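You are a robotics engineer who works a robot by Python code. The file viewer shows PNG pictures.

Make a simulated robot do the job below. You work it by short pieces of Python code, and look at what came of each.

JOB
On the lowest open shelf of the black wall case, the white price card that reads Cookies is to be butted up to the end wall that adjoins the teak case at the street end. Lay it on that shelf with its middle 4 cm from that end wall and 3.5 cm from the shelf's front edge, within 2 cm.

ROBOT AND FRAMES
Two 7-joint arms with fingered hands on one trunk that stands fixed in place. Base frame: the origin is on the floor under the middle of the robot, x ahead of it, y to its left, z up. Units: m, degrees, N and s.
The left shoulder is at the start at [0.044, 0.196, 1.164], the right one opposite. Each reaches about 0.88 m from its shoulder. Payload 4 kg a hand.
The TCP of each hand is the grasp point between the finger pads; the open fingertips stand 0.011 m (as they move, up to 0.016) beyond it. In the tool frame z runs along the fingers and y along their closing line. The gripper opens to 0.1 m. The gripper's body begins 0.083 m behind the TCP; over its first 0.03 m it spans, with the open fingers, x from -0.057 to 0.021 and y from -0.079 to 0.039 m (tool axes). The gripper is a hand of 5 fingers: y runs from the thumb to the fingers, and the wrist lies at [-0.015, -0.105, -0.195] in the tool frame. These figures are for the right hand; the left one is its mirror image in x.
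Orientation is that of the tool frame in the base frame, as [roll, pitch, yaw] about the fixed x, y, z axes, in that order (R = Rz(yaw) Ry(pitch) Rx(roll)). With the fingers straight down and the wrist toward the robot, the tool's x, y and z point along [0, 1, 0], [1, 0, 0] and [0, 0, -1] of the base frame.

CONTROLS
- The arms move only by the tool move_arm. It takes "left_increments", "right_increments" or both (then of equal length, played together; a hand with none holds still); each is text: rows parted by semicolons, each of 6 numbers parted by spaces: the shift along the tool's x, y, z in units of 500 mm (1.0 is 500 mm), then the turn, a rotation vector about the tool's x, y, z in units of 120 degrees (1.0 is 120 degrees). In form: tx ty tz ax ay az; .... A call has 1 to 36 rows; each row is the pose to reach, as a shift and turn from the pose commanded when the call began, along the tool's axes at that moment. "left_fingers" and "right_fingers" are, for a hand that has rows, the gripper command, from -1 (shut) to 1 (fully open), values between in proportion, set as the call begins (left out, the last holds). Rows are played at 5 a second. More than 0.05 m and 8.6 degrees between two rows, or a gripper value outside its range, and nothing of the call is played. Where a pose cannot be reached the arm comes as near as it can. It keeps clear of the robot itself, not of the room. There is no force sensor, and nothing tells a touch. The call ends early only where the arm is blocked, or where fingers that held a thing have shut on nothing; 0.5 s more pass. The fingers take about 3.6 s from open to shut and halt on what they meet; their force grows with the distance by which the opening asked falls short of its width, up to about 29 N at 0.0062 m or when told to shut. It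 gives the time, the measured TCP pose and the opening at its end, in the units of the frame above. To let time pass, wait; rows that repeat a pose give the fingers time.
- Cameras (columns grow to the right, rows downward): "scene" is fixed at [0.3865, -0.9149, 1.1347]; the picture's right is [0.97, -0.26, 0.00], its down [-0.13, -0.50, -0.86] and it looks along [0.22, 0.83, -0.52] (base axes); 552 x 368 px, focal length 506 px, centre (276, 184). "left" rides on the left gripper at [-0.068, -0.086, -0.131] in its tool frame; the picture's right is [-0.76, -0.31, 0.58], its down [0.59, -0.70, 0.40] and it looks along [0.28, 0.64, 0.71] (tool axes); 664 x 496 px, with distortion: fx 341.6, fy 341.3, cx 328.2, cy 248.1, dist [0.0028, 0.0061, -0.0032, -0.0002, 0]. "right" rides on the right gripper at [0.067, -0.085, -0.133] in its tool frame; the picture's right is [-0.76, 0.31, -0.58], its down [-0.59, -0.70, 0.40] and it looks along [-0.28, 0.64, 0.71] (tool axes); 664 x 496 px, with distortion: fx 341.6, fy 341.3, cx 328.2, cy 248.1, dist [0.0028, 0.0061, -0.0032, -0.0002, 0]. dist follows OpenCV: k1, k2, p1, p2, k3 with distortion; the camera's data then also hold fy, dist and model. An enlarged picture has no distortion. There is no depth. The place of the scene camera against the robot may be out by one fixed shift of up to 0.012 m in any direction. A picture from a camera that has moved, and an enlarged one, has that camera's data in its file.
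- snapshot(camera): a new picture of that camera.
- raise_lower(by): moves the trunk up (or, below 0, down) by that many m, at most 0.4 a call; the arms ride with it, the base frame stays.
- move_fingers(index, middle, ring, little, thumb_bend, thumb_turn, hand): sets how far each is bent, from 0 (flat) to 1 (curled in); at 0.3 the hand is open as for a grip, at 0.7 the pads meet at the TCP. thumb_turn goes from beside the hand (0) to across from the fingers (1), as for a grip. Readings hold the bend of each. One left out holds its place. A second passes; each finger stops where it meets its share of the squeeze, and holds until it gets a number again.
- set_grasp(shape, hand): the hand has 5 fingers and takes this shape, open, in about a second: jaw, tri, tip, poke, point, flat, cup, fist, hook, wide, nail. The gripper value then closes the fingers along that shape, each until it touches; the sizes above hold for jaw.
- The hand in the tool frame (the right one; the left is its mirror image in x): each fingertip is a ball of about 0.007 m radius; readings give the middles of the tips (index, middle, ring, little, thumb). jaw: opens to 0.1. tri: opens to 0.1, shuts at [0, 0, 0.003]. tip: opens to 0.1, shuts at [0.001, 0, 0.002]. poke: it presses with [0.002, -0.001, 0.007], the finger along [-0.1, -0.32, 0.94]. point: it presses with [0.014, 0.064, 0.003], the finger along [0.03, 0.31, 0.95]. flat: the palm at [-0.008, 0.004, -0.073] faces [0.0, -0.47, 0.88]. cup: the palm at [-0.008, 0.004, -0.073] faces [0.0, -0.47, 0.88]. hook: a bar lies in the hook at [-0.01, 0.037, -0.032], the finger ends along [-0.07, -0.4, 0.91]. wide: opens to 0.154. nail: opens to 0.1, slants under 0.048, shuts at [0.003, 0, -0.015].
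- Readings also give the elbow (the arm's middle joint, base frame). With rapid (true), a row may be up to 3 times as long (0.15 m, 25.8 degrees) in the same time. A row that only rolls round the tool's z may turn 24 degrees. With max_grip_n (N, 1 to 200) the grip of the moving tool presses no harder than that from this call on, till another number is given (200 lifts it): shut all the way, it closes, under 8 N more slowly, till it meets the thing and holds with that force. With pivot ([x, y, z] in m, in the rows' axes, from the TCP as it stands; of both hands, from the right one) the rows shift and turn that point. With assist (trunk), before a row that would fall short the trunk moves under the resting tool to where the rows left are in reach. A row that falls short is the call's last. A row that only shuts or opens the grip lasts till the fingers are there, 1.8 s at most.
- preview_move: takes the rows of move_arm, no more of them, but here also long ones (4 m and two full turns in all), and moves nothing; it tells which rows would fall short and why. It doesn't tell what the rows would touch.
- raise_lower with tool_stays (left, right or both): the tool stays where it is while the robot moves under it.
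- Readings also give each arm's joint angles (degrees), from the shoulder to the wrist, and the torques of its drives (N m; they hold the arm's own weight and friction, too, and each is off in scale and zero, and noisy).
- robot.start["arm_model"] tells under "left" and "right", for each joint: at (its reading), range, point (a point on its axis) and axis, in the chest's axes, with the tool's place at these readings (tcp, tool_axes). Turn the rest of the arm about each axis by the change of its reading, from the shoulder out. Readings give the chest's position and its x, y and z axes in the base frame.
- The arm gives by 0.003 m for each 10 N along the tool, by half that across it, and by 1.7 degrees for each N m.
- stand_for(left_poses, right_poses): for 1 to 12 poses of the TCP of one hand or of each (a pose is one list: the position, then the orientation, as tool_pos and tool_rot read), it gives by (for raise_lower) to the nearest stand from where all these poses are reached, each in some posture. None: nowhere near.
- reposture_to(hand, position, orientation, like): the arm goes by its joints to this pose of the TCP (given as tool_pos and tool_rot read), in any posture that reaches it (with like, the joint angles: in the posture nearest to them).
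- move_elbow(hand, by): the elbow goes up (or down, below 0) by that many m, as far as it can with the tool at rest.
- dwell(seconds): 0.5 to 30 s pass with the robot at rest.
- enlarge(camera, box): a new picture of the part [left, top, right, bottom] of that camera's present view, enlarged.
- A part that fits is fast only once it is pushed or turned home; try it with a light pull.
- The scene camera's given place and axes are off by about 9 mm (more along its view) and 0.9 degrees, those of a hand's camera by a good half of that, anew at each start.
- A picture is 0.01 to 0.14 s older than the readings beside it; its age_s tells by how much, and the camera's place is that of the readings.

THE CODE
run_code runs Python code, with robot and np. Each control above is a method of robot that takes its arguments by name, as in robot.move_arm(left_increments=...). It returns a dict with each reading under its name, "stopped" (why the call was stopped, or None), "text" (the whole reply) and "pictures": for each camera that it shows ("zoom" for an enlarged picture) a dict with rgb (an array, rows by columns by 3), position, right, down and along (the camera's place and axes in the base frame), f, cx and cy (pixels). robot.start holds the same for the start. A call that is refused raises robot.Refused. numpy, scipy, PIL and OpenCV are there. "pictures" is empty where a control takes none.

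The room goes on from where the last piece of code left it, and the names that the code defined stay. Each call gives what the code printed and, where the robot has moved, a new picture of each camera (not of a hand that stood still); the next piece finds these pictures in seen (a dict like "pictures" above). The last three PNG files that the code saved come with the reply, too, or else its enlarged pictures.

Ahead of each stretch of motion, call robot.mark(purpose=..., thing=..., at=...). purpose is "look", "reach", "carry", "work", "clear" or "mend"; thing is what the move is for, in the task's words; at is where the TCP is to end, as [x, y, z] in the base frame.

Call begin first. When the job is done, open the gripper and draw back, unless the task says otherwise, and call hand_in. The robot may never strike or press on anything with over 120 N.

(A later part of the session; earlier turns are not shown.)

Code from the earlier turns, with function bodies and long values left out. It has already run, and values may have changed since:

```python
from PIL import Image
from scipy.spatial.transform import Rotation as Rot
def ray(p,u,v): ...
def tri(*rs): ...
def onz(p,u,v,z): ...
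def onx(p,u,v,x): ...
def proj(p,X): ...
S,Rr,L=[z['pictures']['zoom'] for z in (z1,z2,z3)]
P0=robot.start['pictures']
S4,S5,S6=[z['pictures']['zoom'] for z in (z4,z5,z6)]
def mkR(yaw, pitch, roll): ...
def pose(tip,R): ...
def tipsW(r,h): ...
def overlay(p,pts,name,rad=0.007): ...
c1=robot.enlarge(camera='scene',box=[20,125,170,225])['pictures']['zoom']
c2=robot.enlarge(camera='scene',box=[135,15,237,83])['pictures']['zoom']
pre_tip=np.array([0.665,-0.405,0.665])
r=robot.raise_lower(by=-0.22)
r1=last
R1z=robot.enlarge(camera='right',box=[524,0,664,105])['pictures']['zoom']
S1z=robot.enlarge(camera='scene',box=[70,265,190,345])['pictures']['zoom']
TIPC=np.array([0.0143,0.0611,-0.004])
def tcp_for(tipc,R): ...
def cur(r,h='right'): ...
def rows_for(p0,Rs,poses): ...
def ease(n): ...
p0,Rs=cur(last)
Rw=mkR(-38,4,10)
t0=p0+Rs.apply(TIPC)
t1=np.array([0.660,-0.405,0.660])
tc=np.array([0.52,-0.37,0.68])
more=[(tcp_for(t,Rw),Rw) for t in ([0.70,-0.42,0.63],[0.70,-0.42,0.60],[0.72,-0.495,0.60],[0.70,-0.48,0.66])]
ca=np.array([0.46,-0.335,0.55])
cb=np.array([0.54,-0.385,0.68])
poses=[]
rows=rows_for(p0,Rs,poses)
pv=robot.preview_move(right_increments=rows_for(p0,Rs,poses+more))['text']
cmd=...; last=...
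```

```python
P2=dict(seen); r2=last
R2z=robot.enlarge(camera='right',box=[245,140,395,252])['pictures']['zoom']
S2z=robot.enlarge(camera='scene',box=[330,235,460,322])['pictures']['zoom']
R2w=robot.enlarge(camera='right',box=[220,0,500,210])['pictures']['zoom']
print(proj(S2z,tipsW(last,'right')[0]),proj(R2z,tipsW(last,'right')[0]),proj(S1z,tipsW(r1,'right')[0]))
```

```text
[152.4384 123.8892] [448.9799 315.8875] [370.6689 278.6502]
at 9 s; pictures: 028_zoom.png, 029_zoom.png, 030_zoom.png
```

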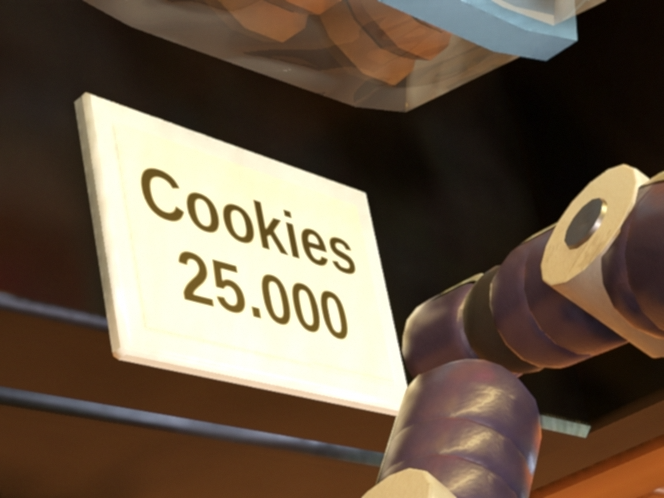

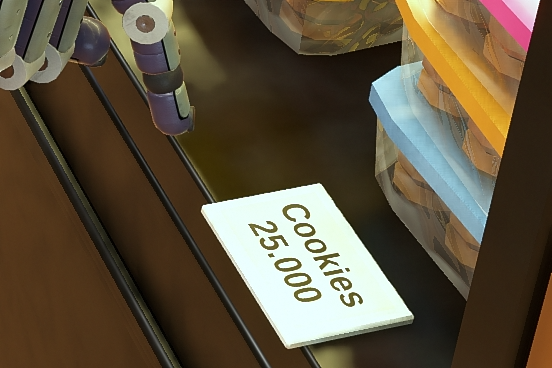

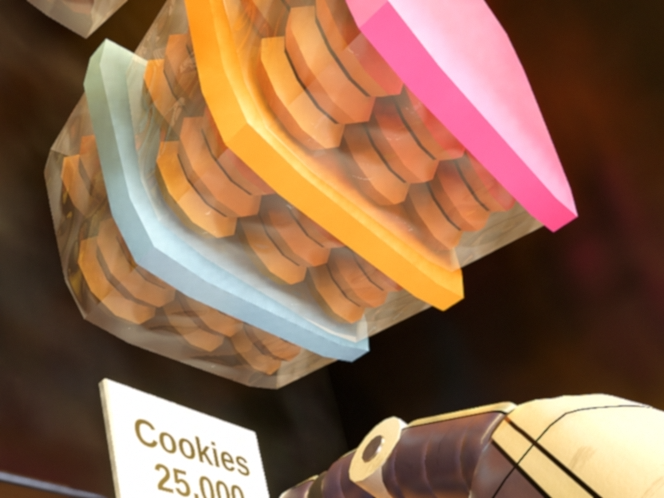

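```python
from scipy.optimize import least_squares
def corr(p,e):
    A=np.array([p['right'],p['down'],p['along']]).T
    A2=A@Rot.from_rotvec(e[3:]).as_matrix()
    q=dict(p); q['position']=p['position']+A@e[:3]; q['right'],q['down'],q['along']=A2.T
    return q
def cardpts(c):
    x,y,z,a,w,l=c
    ex=np.array([np.cos(a),np.sin(a),0]);ey=np.array([-np.sin(a),np.cos(a),0]);C=np.array([x,y,z])
    return dict(FL=C-ex*w/2+ey*l/2,BL=C+ex*w/2+ey*l/2,BR=C+ex*w/2-ey*l/2,FR=C-ex*w/2-ey*l/2)
obs=[('s',S4,'FL',75,112),('s',S4,'BL',244,81),('s',S4,'BR',375,268),('s',S4,'FR',195,308),
('r',Rr,'FL',196,243),('r',Rr,'BL',222,189),('r',Rr,'BR',321,276),
('l',L,'FL',475,323),('l',L,'BL',301,251),('l',L,'BR',610,14),
('r',R1z,'BR',340,139),('r',R1z,'FR',338,238),
('r',R2z,'BL',85,92),('r',R2z,'BR',367,192),('r',R2z,'FL',119,348),
('s',S5,'K',221,289),('r',R1z,'K',476,448),('r',R2z,'K',591,428)]
fix=[('s',c1,tipsW(robot.start,'right')[4],95,247),('s',c2,tipsW(robot.start,'left')[4],89,254),('s',c2,tipsW(robot.start,'left')[0],440,218),
('s',S1z,tipsW(r1,'right')[0],403,249),('s',S2z,tipsW(r2,'right')[0],172,115),('r',R2z,tipsW(r2,'right')[0],447,337),('r',P0['right'],tipsW(robot.start,'right')[4],281,443)]
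def unpack(v): return dict(s=v[0:6],r=v[6:12],l=v[12:18]),v[18:24],v[24:26]
def res(v,sig_tip=0.0015):
    E,c,k=unpack(v); pts=cardpts(c); pts['K']=np.array([k[0],k[1],c[2]-0.003]); out=[]
    for cam,p,n,u,w in obs:
        q=corr(p,E[cam]); d=(pts[n]-q['position'])@q['along']
        out+=list((proj(q,pts[n])-[u,w])/p['f']*d/(0.0003+0.0012*d))
    for cam,p,X,u,w in fix:
        q=corr(p,E[cam]); d=(X-q['position'])@q['along']
        out+=list((proj(q,X)-[u,w])/p['f']*d/sig_tip)
    out+=list(E['s'][:3]/0.009)+list(E['s'][3:]/np.radians(0.7))
    for h in 'rl': out+=list(E[h][:3]/0.004)+list(E[h][3:]/np.radians(0.4))
    return np.array(out)
v0=np.r_[np.zeros(18),0.70,-0.43,0.6,0,0.048,0.07,0.685,-0.53]
sol=least_squares(res,v0,x_scale=0.01); E,c,k=unpack(sol.x)
cov=np.linalg.inv(sol.jac.T@sol.jac)
print({a:(b[:3],np.degrees(b[3:])) for a,b in E.items()});print(c,k,np.sqrt(np.diag(cov))[18:]);print(np.round(sol.fun,1))
zs=c[2]-0.003
q=corr(R2z,E['r']);print('tub base',[onz(q,u,v,zs) for u,v in ((85,0),(355,108),(405,112))])
q=corr(R2w,E['r']);print('tub base',[onz(q,u,v,zs) for u,v in ((85,320),(150,357),(250,387),(277,389))])
q=corr(R1z,E['r']);print('wall foot',[onz(q,u,v,zs) for u,v in ((476,440),(465,300),(453,145))],'tub',onz(q,378,178,zs))
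q=corr(R2z,E['r']);print('edge',[onz(q,u,v,zs) for u,v in ((0,298),(105,322),(545,420))])
print('lid corner',tri(ray(corr(R2w,E['r']),557,232),ray(corr(Rr,E['r']),541,159)), tri(ray(corr(R2w,E['r']),352,362),ray(corr(R1z,E['r']),553,101),ray(corr(Rr,E['r']),412,257)))
```

```text
{'s': (array([-0.0049, -0.0015, -0.0081]), array([-0.4534, -0.3044, -0.2266])), 'r': (array([-0.0005, -0.0027, -0.0042]), array([-0.0853,  0.0669,  0.4665])), 'l': (array([-0.0059, -0.0042,  0.0007]), array([ 0.3363, -0.4661, -0.4885]))}
[ 0.7041 -0.4301  0.603  -0.0078  0.0476  0.0694] [ 0.687 -0.534] [0.0009 0.0011 0.0011 0.0078 0.0006 0.0006 0.001  0.0013]
[ 0.   0.   0.2 -0.   0.5  0.6  0.2 -0.1  0.2 -0.1 -0.4 -0.2 -0.9  0.4
  0.1  0.1 -0.7 -0.3  0.3 -0.1 -0.2  1.3 -0.  -0.5 -0.3 -0.1 -1.3  0.2
  0.9  0.1 -1.  -0.2  1.6 -0.4 -0.  -0.4 -0.  -0.1 -0.5 -0.5  0.8  0.5
 -0.1  1.1  0.1 -1.4  0.1 -0.1  0.5 -1.  -0.5 -0.2 -0.9 -0.6 -0.4 -0.3
 -0.1 -0.7 -1.1 -0.2  0.2  1.2 -1.5 -1.   0.2  0.8 -1.2 -1.2]
tub base [array([ 0.7511, -0.4019,  0.6   ]), array([ 0.7517, -0.4726,  0.6   ]), array([ 0.7564, -0.4902,  0.6   ])]
tub base [array([ 0.7514, -0.3941,  0.6   ]), array([ 0.7468, -0.4206,  0.6   ]), array([ 0.7517, -0.4729,  0.6   ]), array([ 0.7565, -0.4907,  0.6   ])]
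wall foot [array([ 0.6869, -0.5316,  0.6   ]), array([ 0.7543, -0.5313,  0.6   ]), array([ 0.8445, -0.531 ,  0.6   ])] tub [ 0.7543 -0.4891  0.6   ]
edge [array([ 0.6868, -0.3753,  0.6   ]), array([ 0.6866, -0.3951,  0.6   ]), array([ 0.6861, -0.5158,  0.6   ])]
lid corner (array([ 0.7475, -0.4923,  0.7189]), [0.00037789905065701743, 0.00037789905065693623]) (array([ 0.7522, -0.4969,  0.6329]), [0.0004667539288935614, 0.0006131017159950294, 0.00029258235565831275])
at 9 s; pictures: none, as the robot has not moved
```

```python
print('cmd',cmd[0],'meas',last['right_tool_pos'],tipsW(last,'right')[0])
press=np.array([0.700,-0.421,0.6090])
robot.mark(purpose='reach',thing='white price card that reads Cookies',at=[float(v) for v in tcp_for(press,Rw)])
ca=np.array([0.685,-0.415,0.655]); cb=np.array([0.700,-0.421,0.640])
poses=[]
for s in ease(9):
    t=(1-s)**3*t1+3*s*(1-s)**2*ca+3*s*s*(1-s)*cb+s**3*press
    poses.append((tcp_for(t,Rw),Rw))
last=robot.move_arm(right_increments=rows_for(*cmd,poses)); cmd=poses[-1]
def show(r):
    print('\n'.join(l for l in r['text'].split('\n') if not l.startswith('left')));print('stopped',r['stopped'],'cmd',cmd[0],'tip',tipsW(r,'right')[0])
show(last); r3=last
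R3z=robot.enlarge(camera='right',box=[260,140,440,275])['pictures']['zoom']
S3z=robot.enlarge(camera='scene',box=[355,260,457,328])['pictures']['zoom']
```

```text
cmd [ 0.6026 -0.3799  0.6544] meas [0.6019, -0.3784, 0.6539] [ 0.6594 -0.4033  0.6594]
clock: 11.1
right_tool_pos: [0.6416, -0.3937, 0.6035]
right_tool_rot: [175.9, 10.0, 52.2]
right_grip_width: 0.0933
right_shape: point
right_bend: [0.26, 1.0, 1.0, 1.0, 1.0, 0.87]
right_fingertips: [[0.0142, 0.063, -0.004], [-0.0102, -0.0188, -0.0456], [-0.0227, -0.022, -0.0495], [-0.0333, -0.0192, -0.0553], [0.0169, 0.0303, -0.0248]]
right_joint angles: [44.6, 35.5, -18.5, 94.9, 4.3, -91.3, 45.7]
right_joint torques: [13.84, 6.37, 4.68, 4.46, -0.49, 0.25, 0.05]
right_elbow: [0.2667, -0.391, 0.7038]
right joints allow a turn about the tool's z of: [110.0, -140.0]
trunk travel left (down, up): [-0.142, 0.604]
chest position: [0.0839, 0.0001, 0.9465]
chest axes: [[0.9596, 0.0004, -0.2815], [-0.0003, 1.0, 0.0001], [0.2815, 0.0, 0.9596]]
stopped None cmd [ 0.6426 -0.3959  0.6034] tip [ 0.7005 -0.4198  0.6094]
at 11 s; pictures: scene, right, 032_zoom.png, 033_zoom.png
```

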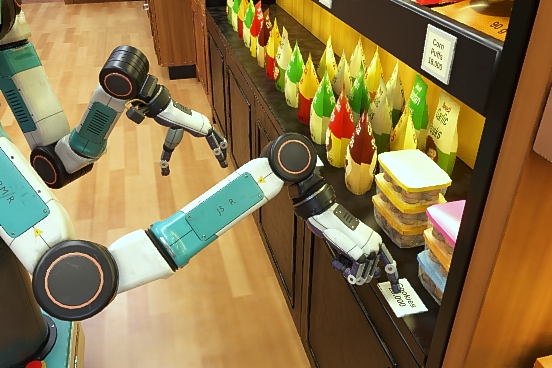

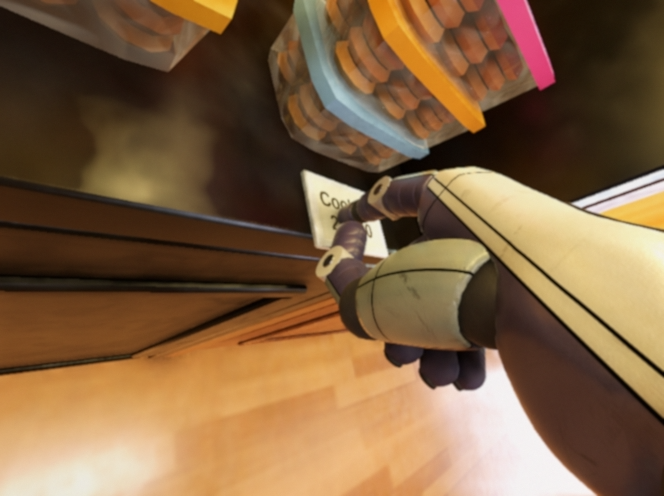

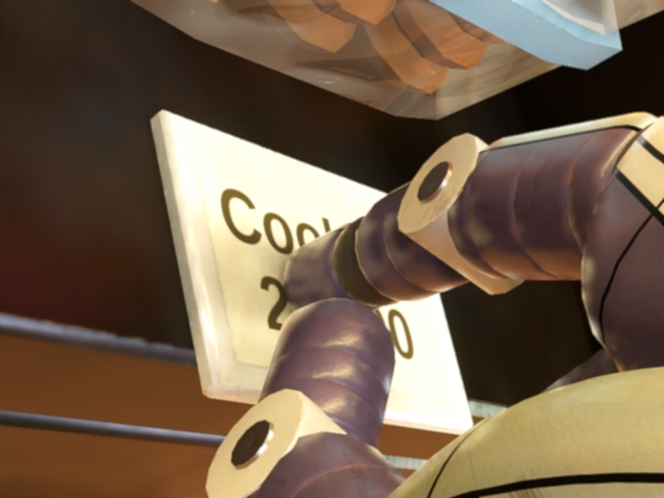

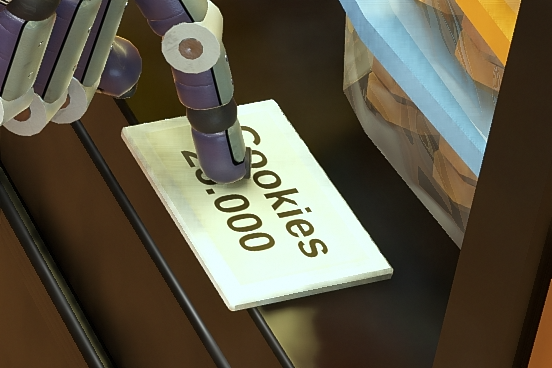

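```python
q=corr(S3z,E['s']); cc=np.array([onz(q,u,v,0.603) for u,v in ((122,128),(274,99),(393,268),(231,304))]);print(cc,cc.mean(0))
mid=np.array([0.7135,-0.460,0.6082])
robot.mark(purpose='carry',thing='white price card that reads Cookies',at=[float(v) for v in tcp_for([0.7165,-0.486,0.6082],Rw)])
poses=[]
for i,s in enumerate(ease(8)):
    t=press+(mid-press)*s; t[2]=mid[2]
    poses.append((tcp_for(t,Rw),Rw))
last=robot.move_arm(right_increments=rows_for(*cmd,poses)); cmd=poses[-1]
show(last); r4=last
R4z=robot.enlarge(camera='right',box=[260,140,440,275])['pictures']['zoom']
S4z=robot.enlarge(camera='scene',box=[345,268,495,368])['pictures']['zoom']
```

```text
[[ 0.6805 -0.3956  0.603 ]
 [ 0.7279 -0.3956  0.603 ]
 [ 0.7277 -0.4642  0.603 ]
 [ 0.68   -0.4649  0.603 ]] [ 0.704  -0.4301  0.603 ]
clock: 13.2
right_tool_pos: [0.6558, -0.433, 0.6034]
right_tool_rot: [175.7, 9.8, 52.2]
right_grip_width: 0.0
right_shape: point
right_bend: [0.25, 1.0, 1.0, 1.0, 1.0, 0.87]
right_fingertips: [[0.0142, 0.063, -0.004], [-0.0102, -0.0188, -0.0456], [-0.0227, -0.022, -0.0495], [-0.0333, -0.0192, -0.0553], [0.0169, 0.0303, -0.0248]]
right_joint angles: [46.1, 37.2, -16.7, 89.0, 6.4, -86.1, 42.5]
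right_joint torques: [12.82, 7.44, 4.7, 3.93, -0.36, 0.03, 0.0]
right_elbow: [0.2648, -0.3959, 0.7122]
right joints allow a turn about the tool's z of: [100.0, -120.0]
trunk travel left (down, up): [-0.142, 0.604]
chest position: [0.0838, 0.0003, 0.9465]
chest axes: [[0.9596, -0.0002, -0.2815], [0.0002, 1.0, -0.0001], [0.2815, 0.0, 0.9596]]
stopped None cmd [ 0.6561 -0.4349  0.6026] tip [ 0.7147 -0.4591  0.6096]
at 13 s; pictures: scene, right, 036_zoom.png, 037_zoom.png
```

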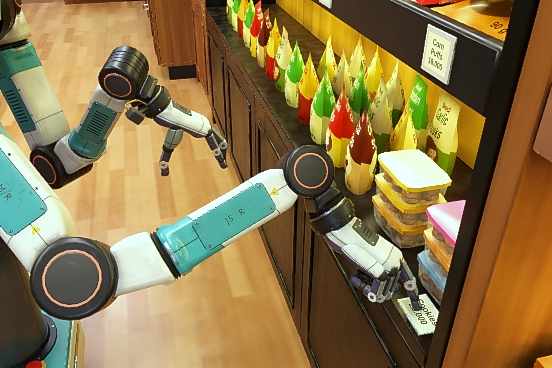

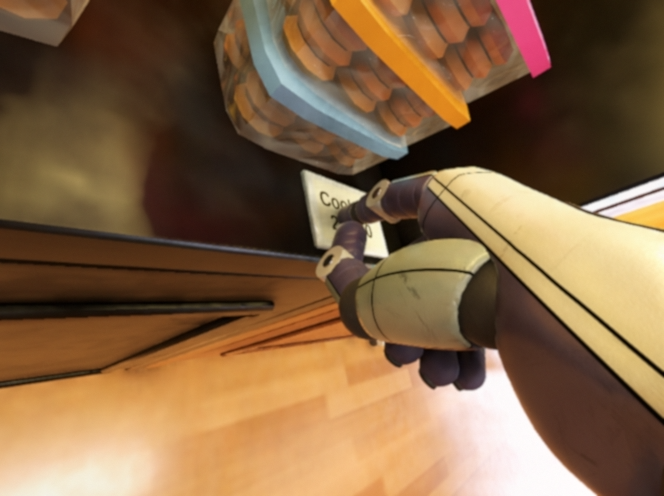

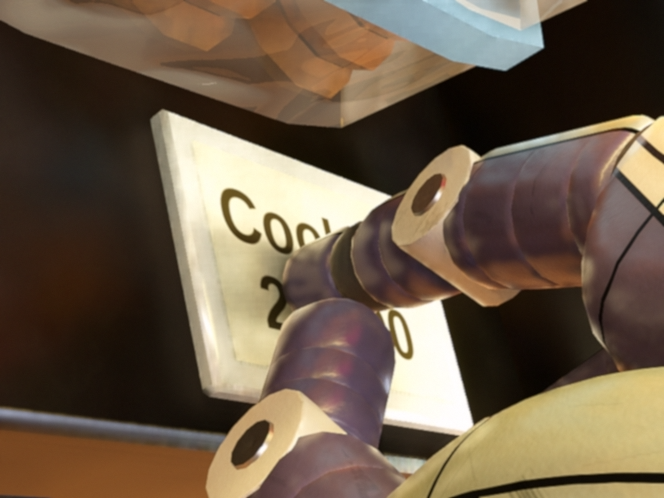

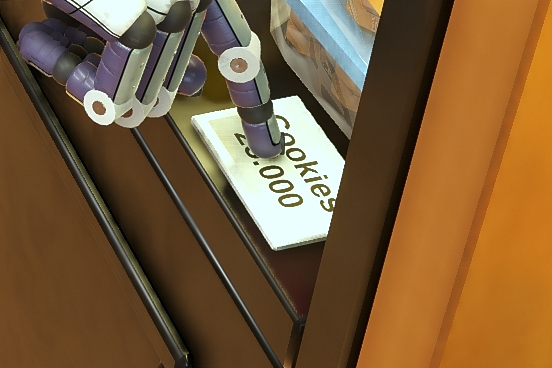

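```python
q=corr(S4z,E['s']); cc=np.array([onz(q,u,v,0.603) for u,v in ((191,117),(298,96),(273,246))]);print(cc,(cc[1]+cc[2])/2)
print('scene corner',onz(q,298,322,0.600),'edge',onz(q,170,116,0.600))
q=corr(R4z,E['r']); cc=np.array([onz(q,u,v,0.603) for u,v in ((212,381),(163,110),(471,420))]);print(cc,(cc[1]+cc[2])/2)
print('edge',[onz(q,u,v,0.600) for u,v in ((0,408),(220,434),(0,421))])
print('tub',[onz(q,u,v,0.600) for u,v in ((0,25),(275,121),(340,127))])
zz=robot.enlarge(camera='right',box=[330,120,450,210])['pictures']['zoom']
Image.fromarray((255*(zz['rgb']/255.)**0.45).astype('uint8')).save('g.png')
q=corr(zz,E['r']);print([proj(q,[x,-0.5315,0.6]) for x in (0.72,0.75,0.78)])
```

```text
[[ 0.6936 -0.4349  0.603 ]
 [ 0.7412 -0.4351  0.603 ]
 [ 0.6929 -0.5038  0.603 ]] [ 0.717  -0.4694  0.603 ]
scene corner [ 0.6862 -0.5354  0.6   ] edge [ 0.6874 -0.4295  0.6   ]
[[ 0.6965 -0.4352  0.603 ]
 [ 0.7433 -0.4364  0.603 ]
 [ 0.6971 -0.5059  0.603 ]] [ 0.7202 -0.4711  0.603 ]
edge [array([ 0.6895, -0.398 ,  0.6   ]), array([ 0.6895, -0.4381,  0.6   ]), array([ 0.6878, -0.3977,  0.6   ])]
tub [array([ 0.7505, -0.4079,  0.6   ]), array([ 0.7531, -0.4699,  0.6   ]), array([ 0.7582, -0.4909,  0.6   ])]
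[array([360.8381, 611.3934]), array([308.4656, 422.1835]), array([259.4766, 245.197 ])]
at 13 s; pictures: g.png
```

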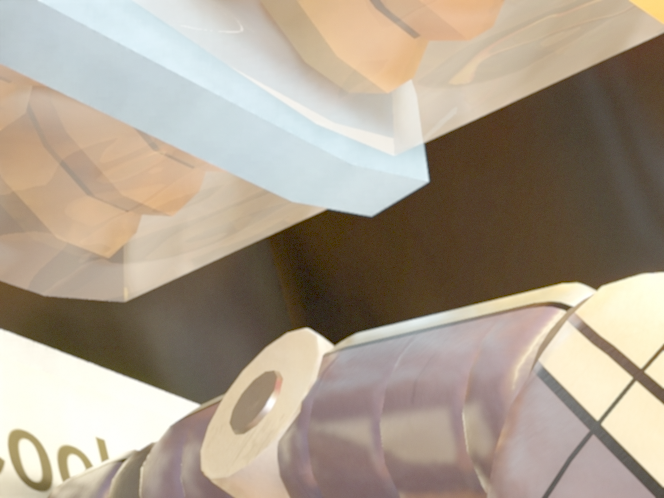

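```python
print('wall foot',[onz(q,u,v,0.600) for u,v in ((272,240),(297,330))])
end=mid+np.array([0.003,-0.027,0.0])
robot.mark(purpose='carry',thing='white price card that reads Cookies',at=[float(v) for v in tcp_for(end,Rw)])
poses=[(tcp_for(mid+(end-mid)*s,Rw),Rw) for s in ease(7)]
last=robot.move_arm(right_increments=rows_for(*cmd,poses)); cmd=poses[-1]
show(last); r5=last
R5z=robot.enlarge(camera='right',box=[260,140,440,275])['pictures']['zoom']
S5z=robot.enlarge(camera='scene',box=[360,288,480,368])['pictures']['zoom']
Image.fromarray((255*(R5z['rgb']/255.)**0.55).astype('uint8')).save('g1.png');Image.fromarray(S5z['rgb']).save('g2.png')
```

```text
wall foot [array([ 0.7824, -0.5359,  0.6   ]), array([ 0.7666, -0.5359,  0.6   ])]
clock: 15.2
right_tool_pos: [0.6596, -0.4583, 0.6035]
right_tool_rot: [175.7, 9.8, 52.2]
right_grip_width: 0.093
right_shape: point
right_bend: [0.28, 1.0, 1.0, 1.0, 1.0, 0.87]
right_fingertips: [[0.0134, 0.0613, -0.0025], [-0.0102, -0.0188, -0.0456], [-0.0227, -0.022, -0.0495], [-0.0333, -0.0192, -0.0553], [0.0169, 0.0303, -0.0248]]
right_joint angles: [46.6, 38.7, -15.3, 85.7, 8.0, -83.1, 40.4]
right_joint torques: [12.71, 8.04, 4.71, 4.13, -0.35, -0.08, 0.02]
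right_elbow: [0.2646, -0.4044, 0.7172]
right joints allow a turn about the tool's z of: [90.0, -110.0]
trunk travel left (down, up): [-0.142, 0.604]
chest position: [0.0833, 0.0004, 0.9464]
chest axes: [[0.9595, 0.0017, -0.2815], [-0.0018, 1.0, -0.0001], [0.2815, 0.0006, 0.9595]]
stopped None cmd [ 0.6591 -0.4619  0.6026] tip [ 0.7166 -0.4843  0.6082]
at 15 s; pictures: scene, right, g1.png, g2.png
```

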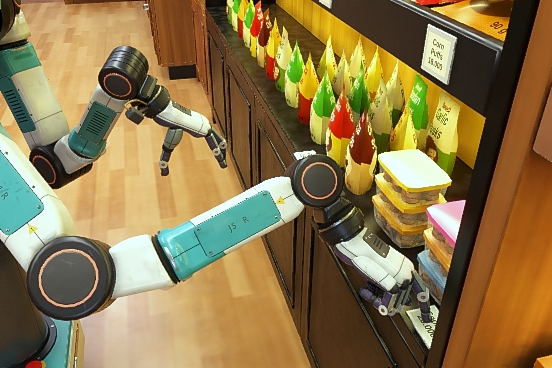

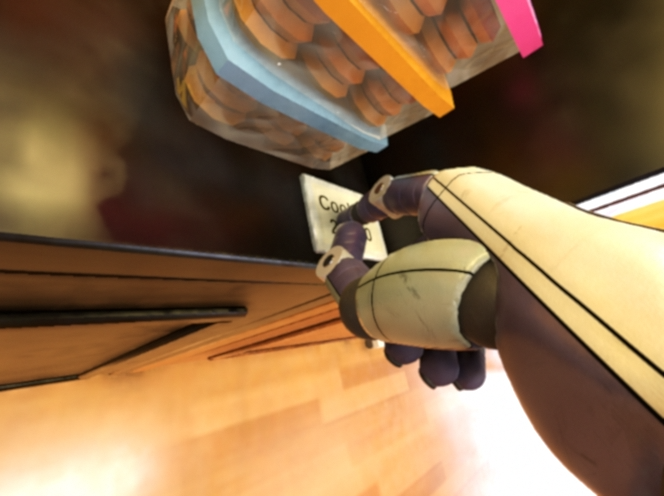

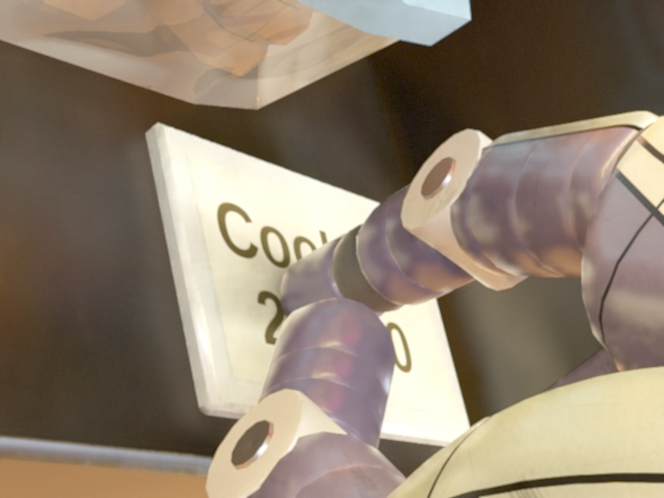

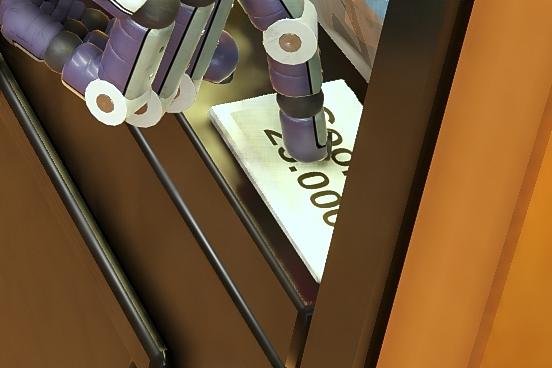

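```python
q=corr(S5z,E['s']); cc=np.array([onz(q,u,v,0.603) for u,v in ((209,107),(343,80),(319,279))]);print(cc)
print('scene corner',onz(q,305,312,0.600),'edge',onz(q,182,114,0.600))
q=corr(R5z,E['r']); cc=np.array([onz(q,u,v,0.603) for u,v in ((208,398),(158,123),(470,432),(436,298))]);print(cc,(cc[1]+cc[2])/2)
print('edge',[onz(q,u,v,0.600) for u,v in ((0,437),(205,456),(0,450))])
print('tub',[onz(q,u,v,0.600) for u,v in ((0,40),(195,105),(257,109))])
print('wall',[onz(q,u,v,0.600) for u,v in ((375,70),(402,165),(440,298))])
zz=robot.enlarge(camera='right',box=[345,200,435,268])['pictures']['zoom']
Image.fromarray((255*(zz['rgb']/255.)**0.45).astype('uint8')).save('g.png')
q=corr(zz,E['r']);print([proj(q,[x,-0.5355,0.6]) for x in (0.70,0.71,0.72)])
```

```text
[[ 0.6951 -0.4591  0.603 ]
 [ 0.7417 -0.4593  0.603 ]
 [ 0.6944 -0.5286  0.603 ]]
scene corner [ 0.6863 -0.536   0.6   ] edge [ 0.6873 -0.4571  0.6   ]
[[ 0.6964 -0.4578  0.603 ]
 [ 0.7432 -0.4587  0.603 ]
 [ 0.6973 -0.5286  0.603 ]
 [ 0.7251 -0.5291  0.603 ]] [ 0.7202 -0.4937  0.603 ]
edge [array([ 0.6883, -0.4215,  0.6   ]), array([ 0.6884, -0.4581,  0.6   ]), array([ 0.6865, -0.4212,  0.6   ])]
tub [array([ 0.7505, -0.4316,  0.6   ]), array([ 0.7525, -0.4724,  0.6   ]), array([ 0.7571, -0.4894,  0.6   ])]
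wall [array([ 0.7806, -0.5338,  0.6   ]), array([ 0.7578, -0.5346,  0.6   ]), array([ 0.7276, -0.5358,  0.6   ])]
[array([319.5094, 408.9787]), array([294.5021, 314.061 ]), array([270.1083, 221.4721])]
at 15 s; pictures: g.png
```

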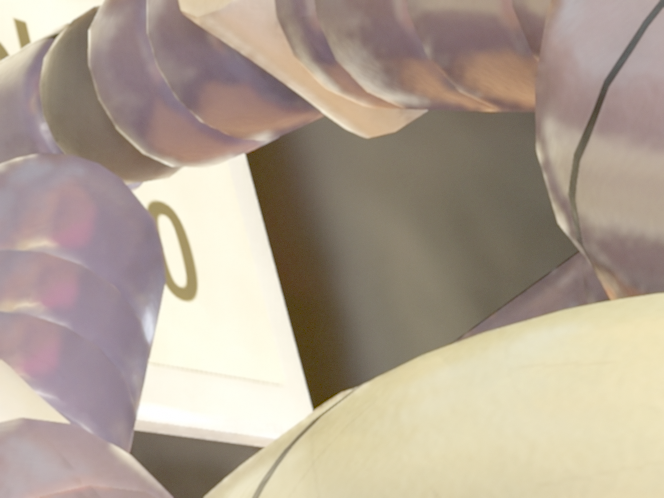

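```python
end2=end+np.array([0.0015,-0.0045,0.0])
robot.mark(purpose='carry',thing='white price card that reads Cookies',at=[float(v) for v in tcp_for(end2,Rw)])
poses=[(tcp_for(end+(end2-end)*s,Rw),Rw) for s in (0.5,1.0)]
last=robot.move_arm(right_increments=rows_for(*cmd,poses)); cmd=poses[-1]; show(last)
out=np.array([0.615,-0.445,0.690])
robot.mark(purpose='clear',thing='white price card that reads Cookies',at=[float(v) for v in tcp_for(out,Rw)])
up=end2+[0,0,0.012]; cb=end2+[0,0,0.055]
pts=[end2+[0,0,0.004],up]+[(1-s)**2*up+2*s*(1-s)*cb+s*s*out for s in (0.15,0.34,0.54,0.72,0.87,0.96,1.0)]
poses=[(tcp_for(t,Rw),Rw) for t in pts]
rows=rows_for(*cmd,poses)
pv=robot.preview_move(right_increments=rows)['text'];print(pv)
if 'fall short' not in pv:
    last=robot.move_arm(right_increments=rows); cmd=poses[-1]; show(last)
    pr=robot.snapshot(camera='right')['pictures']['right']
    u,v=proj(corr(pr,E['r']),[0.72,-0.497,0.603]);u=int(u);v=int(v)
    R6z=robot.enlarge(camera='right',box=[u-64,v-48,u+64,v+48])['pictures']['zoom']
    S6z=robot.enlarge(camera='scene',box=[360,288,480,368])['pictures']['zoom']
    Image.fromarray((255*(R6z['rgb']/255.)**0.55).astype('uint8')).save('g1.png');Image.fromarray(S6z['rgb']).save('g2.png')
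```

```text
clock: 16.0
right_tool_pos: [0.66, -0.4642, 0.6026]
right_tool_rot: [175.6, 9.7, 52.2]
right_grip_width: 0.0
right_shape: point
right_bend: [0.25, 1.0, 1.0, 1.0, 1.0, 0.87]
right_fingertips: [[0.014, 0.0616, -0.0026], [-0.0102, -0.0188, -0.0456], [-0.0227, -0.022, -0.0495], [-0.0333, -0.0192, -0.0553], [0.0169, 0.0303, -0.0248]]
right_joint angles: [46.7, 38.9, -15.1, 85.0, 8.2, -82.3, 40.1]
right_joint torques: [12.4, 7.99, 4.47, 3.65, -0.47, 0.03, 0.03]
right_elbow: [0.2695, -0.405, 0.7193]
right joints allow a turn about the tool's z of: [90.0, -110.0]
trunk travel left (down, up): [-0.142, 0.604]
chest position: [0.0837, 0.0004, 0.9465]
chest axes: [[0.9596, 0.0001, -0.2813], [-0.0002, 1.0, -0.0002], [0.2813, 0.0003, 0.9596]]
stopped None cmd [ 0.6606 -0.4664  0.6026] tip [ 0.7176 -0.4898  0.6075]
every row is in reach
right fingertips at the last pose, as now bent (base frame): [[0.616, -0.444, 0.688], [0.539, -0.406, 0.728], [0.529, -0.413, 0.735], [0.525, -0.423, 0.741], [0.594, -0.418, 0.706]]
clock: 18.3
right_tool_pos: [0.5579, -0.4199, 0.6835]
right_tool_rot: [176.1, 9.9, 52.4]
right_grip_width: 0.0933
right_shape: point
right_bend: [0.27, 1.0, 1.0, 1.0, 1.0, 0.87]
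right_fingertips: [[0.0145, 0.0619, -0.0042], [-0.0102, -0.0188, -0.0456], [-0.0227, -0.022, -0.0495], [-0.0333, -0.0192, -0.0553], [0.0169, 0.0303, -0.0248]]
right_joint angles: [36.1, 45.8, -7.2, 116.1, 14.1, -104.3, 44.4]
right_joint torques: [11.03, 9.49, 5.95, 4.11, -0.61, 0.35, 0.05]
right_elbow: [0.2174, -0.4387, 0.7242]
right joints allow a turn about the tool's z of: [20.0, -230.0]
trunk travel left (down, up): [-0.142, 0.604]
chest position: [0.084, 0.0001, 0.9464]
chest axes: [[0.9595, -0.0003, -0.2819], [0.0003, 1.0, 0.0002], [0.2819, -0.0002, 0.9595]]
stopped None cmd [ 0.5576 -0.4199  0.6844] tip [ 0.6162 -0.4449  0.6893]
at 18 s; pictures: scene, right, g1.png, g2.png
```

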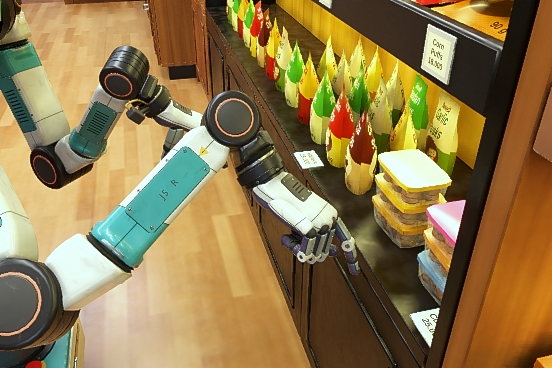

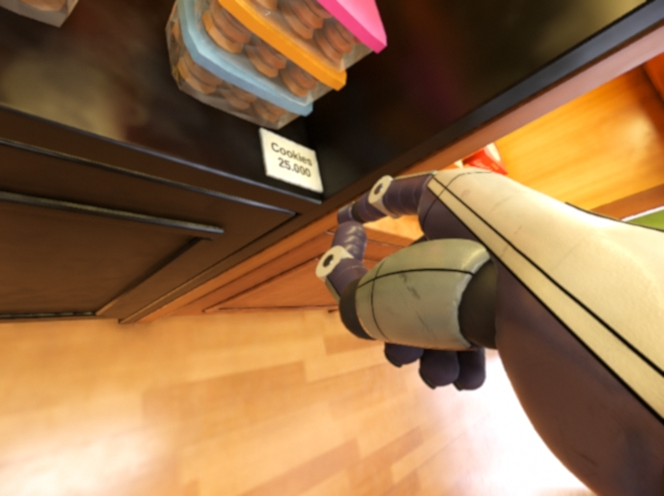

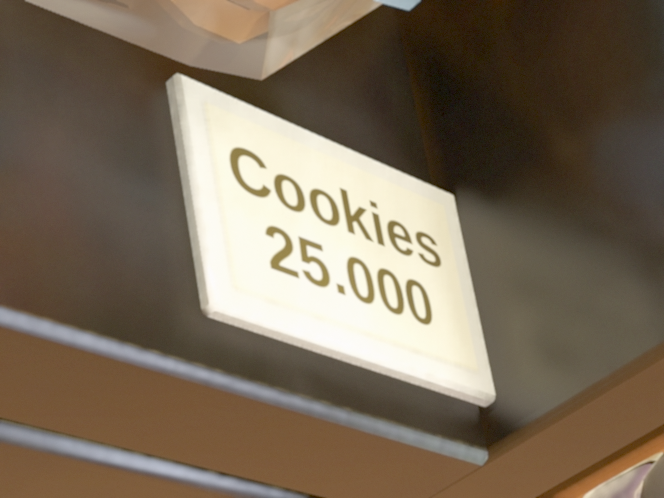

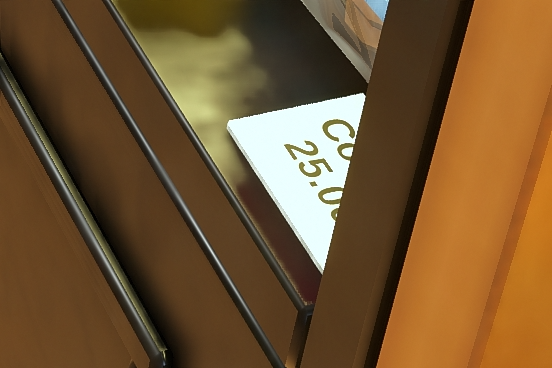

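```python
q=corr(R6z,E['r']); cc=np.array([onz(q,u,v,0.603) for u,v in ((209,305),(176,73),(454,195),(496,396))]);m=cc.mean(0);print(cc,m)
edge=np.array([onz(q,u,v,0.599) for u,v in ((0,321),(250,392),(484,461))]);print(edge)
wall=np.array([onz(q,u,v,0.600) for u,v in ((488,452),(432,183))]);print(wall)
print('from edge',m[0]-edge[:,0].mean(),'from wall',m[1]-wall[:,1].mean())
print('tub',onz(q,262,79,0.600))
q=corr(S6z,E['s']);print('scene FL',onz(q,228,122,0.603))
a=robot.enlarge(camera='scene',box=[340,230,490,368])['pictures']['zoom']
Image.fromarray(np.hstack([S['rgb'],a['rgb']])).save('cmp.png')
```

```text
[[ 0.6982 -0.4641  0.603 ]
 [ 0.7454 -0.4649  0.603 ]
 [ 0.7453 -0.5344  0.603 ]
 [ 0.6988 -0.5344  0.603 ]] [ 0.7219 -0.4995  0.603 ]
[[ 0.6861 -0.4258  0.599 ]
 [ 0.6862 -0.4738  0.599 ]
 [ 0.6858 -0.5316  0.599 ]]
[[ 0.6874 -0.5322  0.6   ]
 [ 0.7491 -0.5319  0.6   ]]
from edge 0.03589605977675514 from wall 0.03258900433550427
tub [ 0.7563 -0.4886  0.6   ]
scene FL [ 0.6979 -0.4664  0.603 ]
at 18 s; pictures: cmp.png
```

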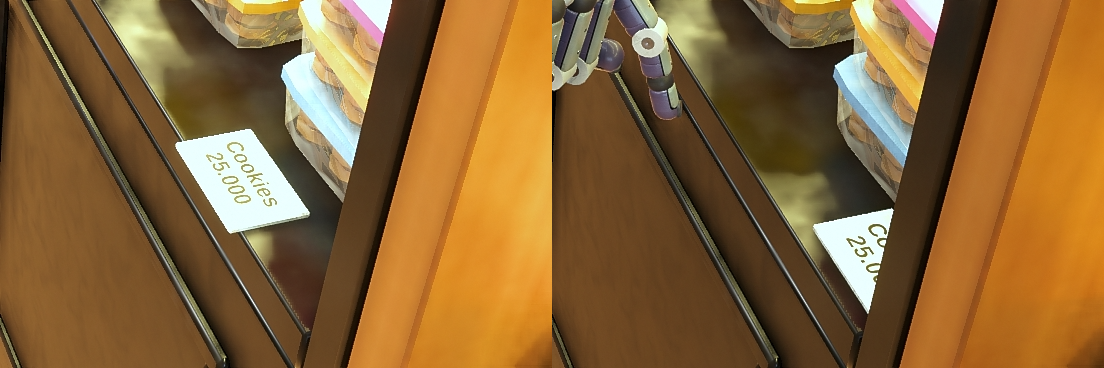

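```python
robot.mark(purpose='clear',thing='white price card that reads Cookies',at=[float(v) for v in cmd[0]])
last=robot.set_grasp(shape='jaw',hand='right'); show(last)
```

```text
clock: 19.2
right_tool_pos: [0.5576, -0.4203, 0.6832]
right_tool_rot: [176.2, 9.9, 52.2]
right_grip_width: 0.099
right_shape: jaw
right_bend: [0.3, 0.33, 0.33, 0.39, 0.31, 0.97]
right_fingertips: [[0.0075, 0.0561, -0.0002], [-0.0114, 0.0529, 0.0047], [-0.0282, 0.0512, 0.0018], [-0.0443, 0.0457, -0.0175], [0.0004, -0.0538, 0.0034]]
right_joint angles: [36.1, 45.9, -7.1, 116.1, 14.2, -104.3, 44.4]
right_joint torques: [12.09, 8.9, 5.65, 4.08, -0.77, 0.41, 0.02]
right_elbow: [0.2126, -0.4415, 0.7249]
trunk travel left (down, up): [-0.142, 0.604]
chest position: [0.0841, 0.0001, 0.9464]
chest axes: [[0.9595, -0.0001, -0.2819], [0.0002, 1.0, 0.0002], [0.2819, -0.0002, 0.9595]]
stopped None cmd [ 0.5576 -0.4199  0.6844] tip [ 0.6068 -0.4482  0.6858]
at 19 s; pictures: scene, right
```

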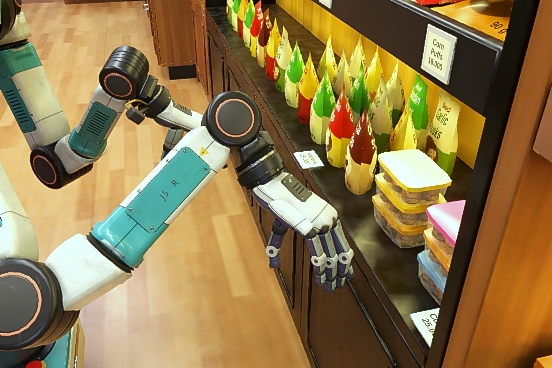

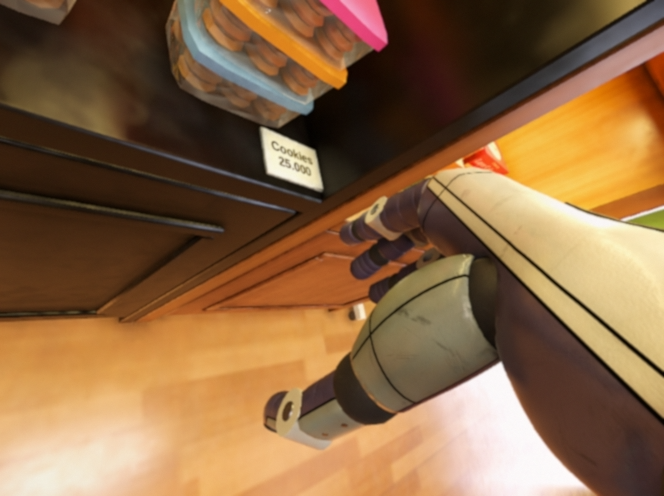

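Request:
hand_in()

```text
Handed in.
```

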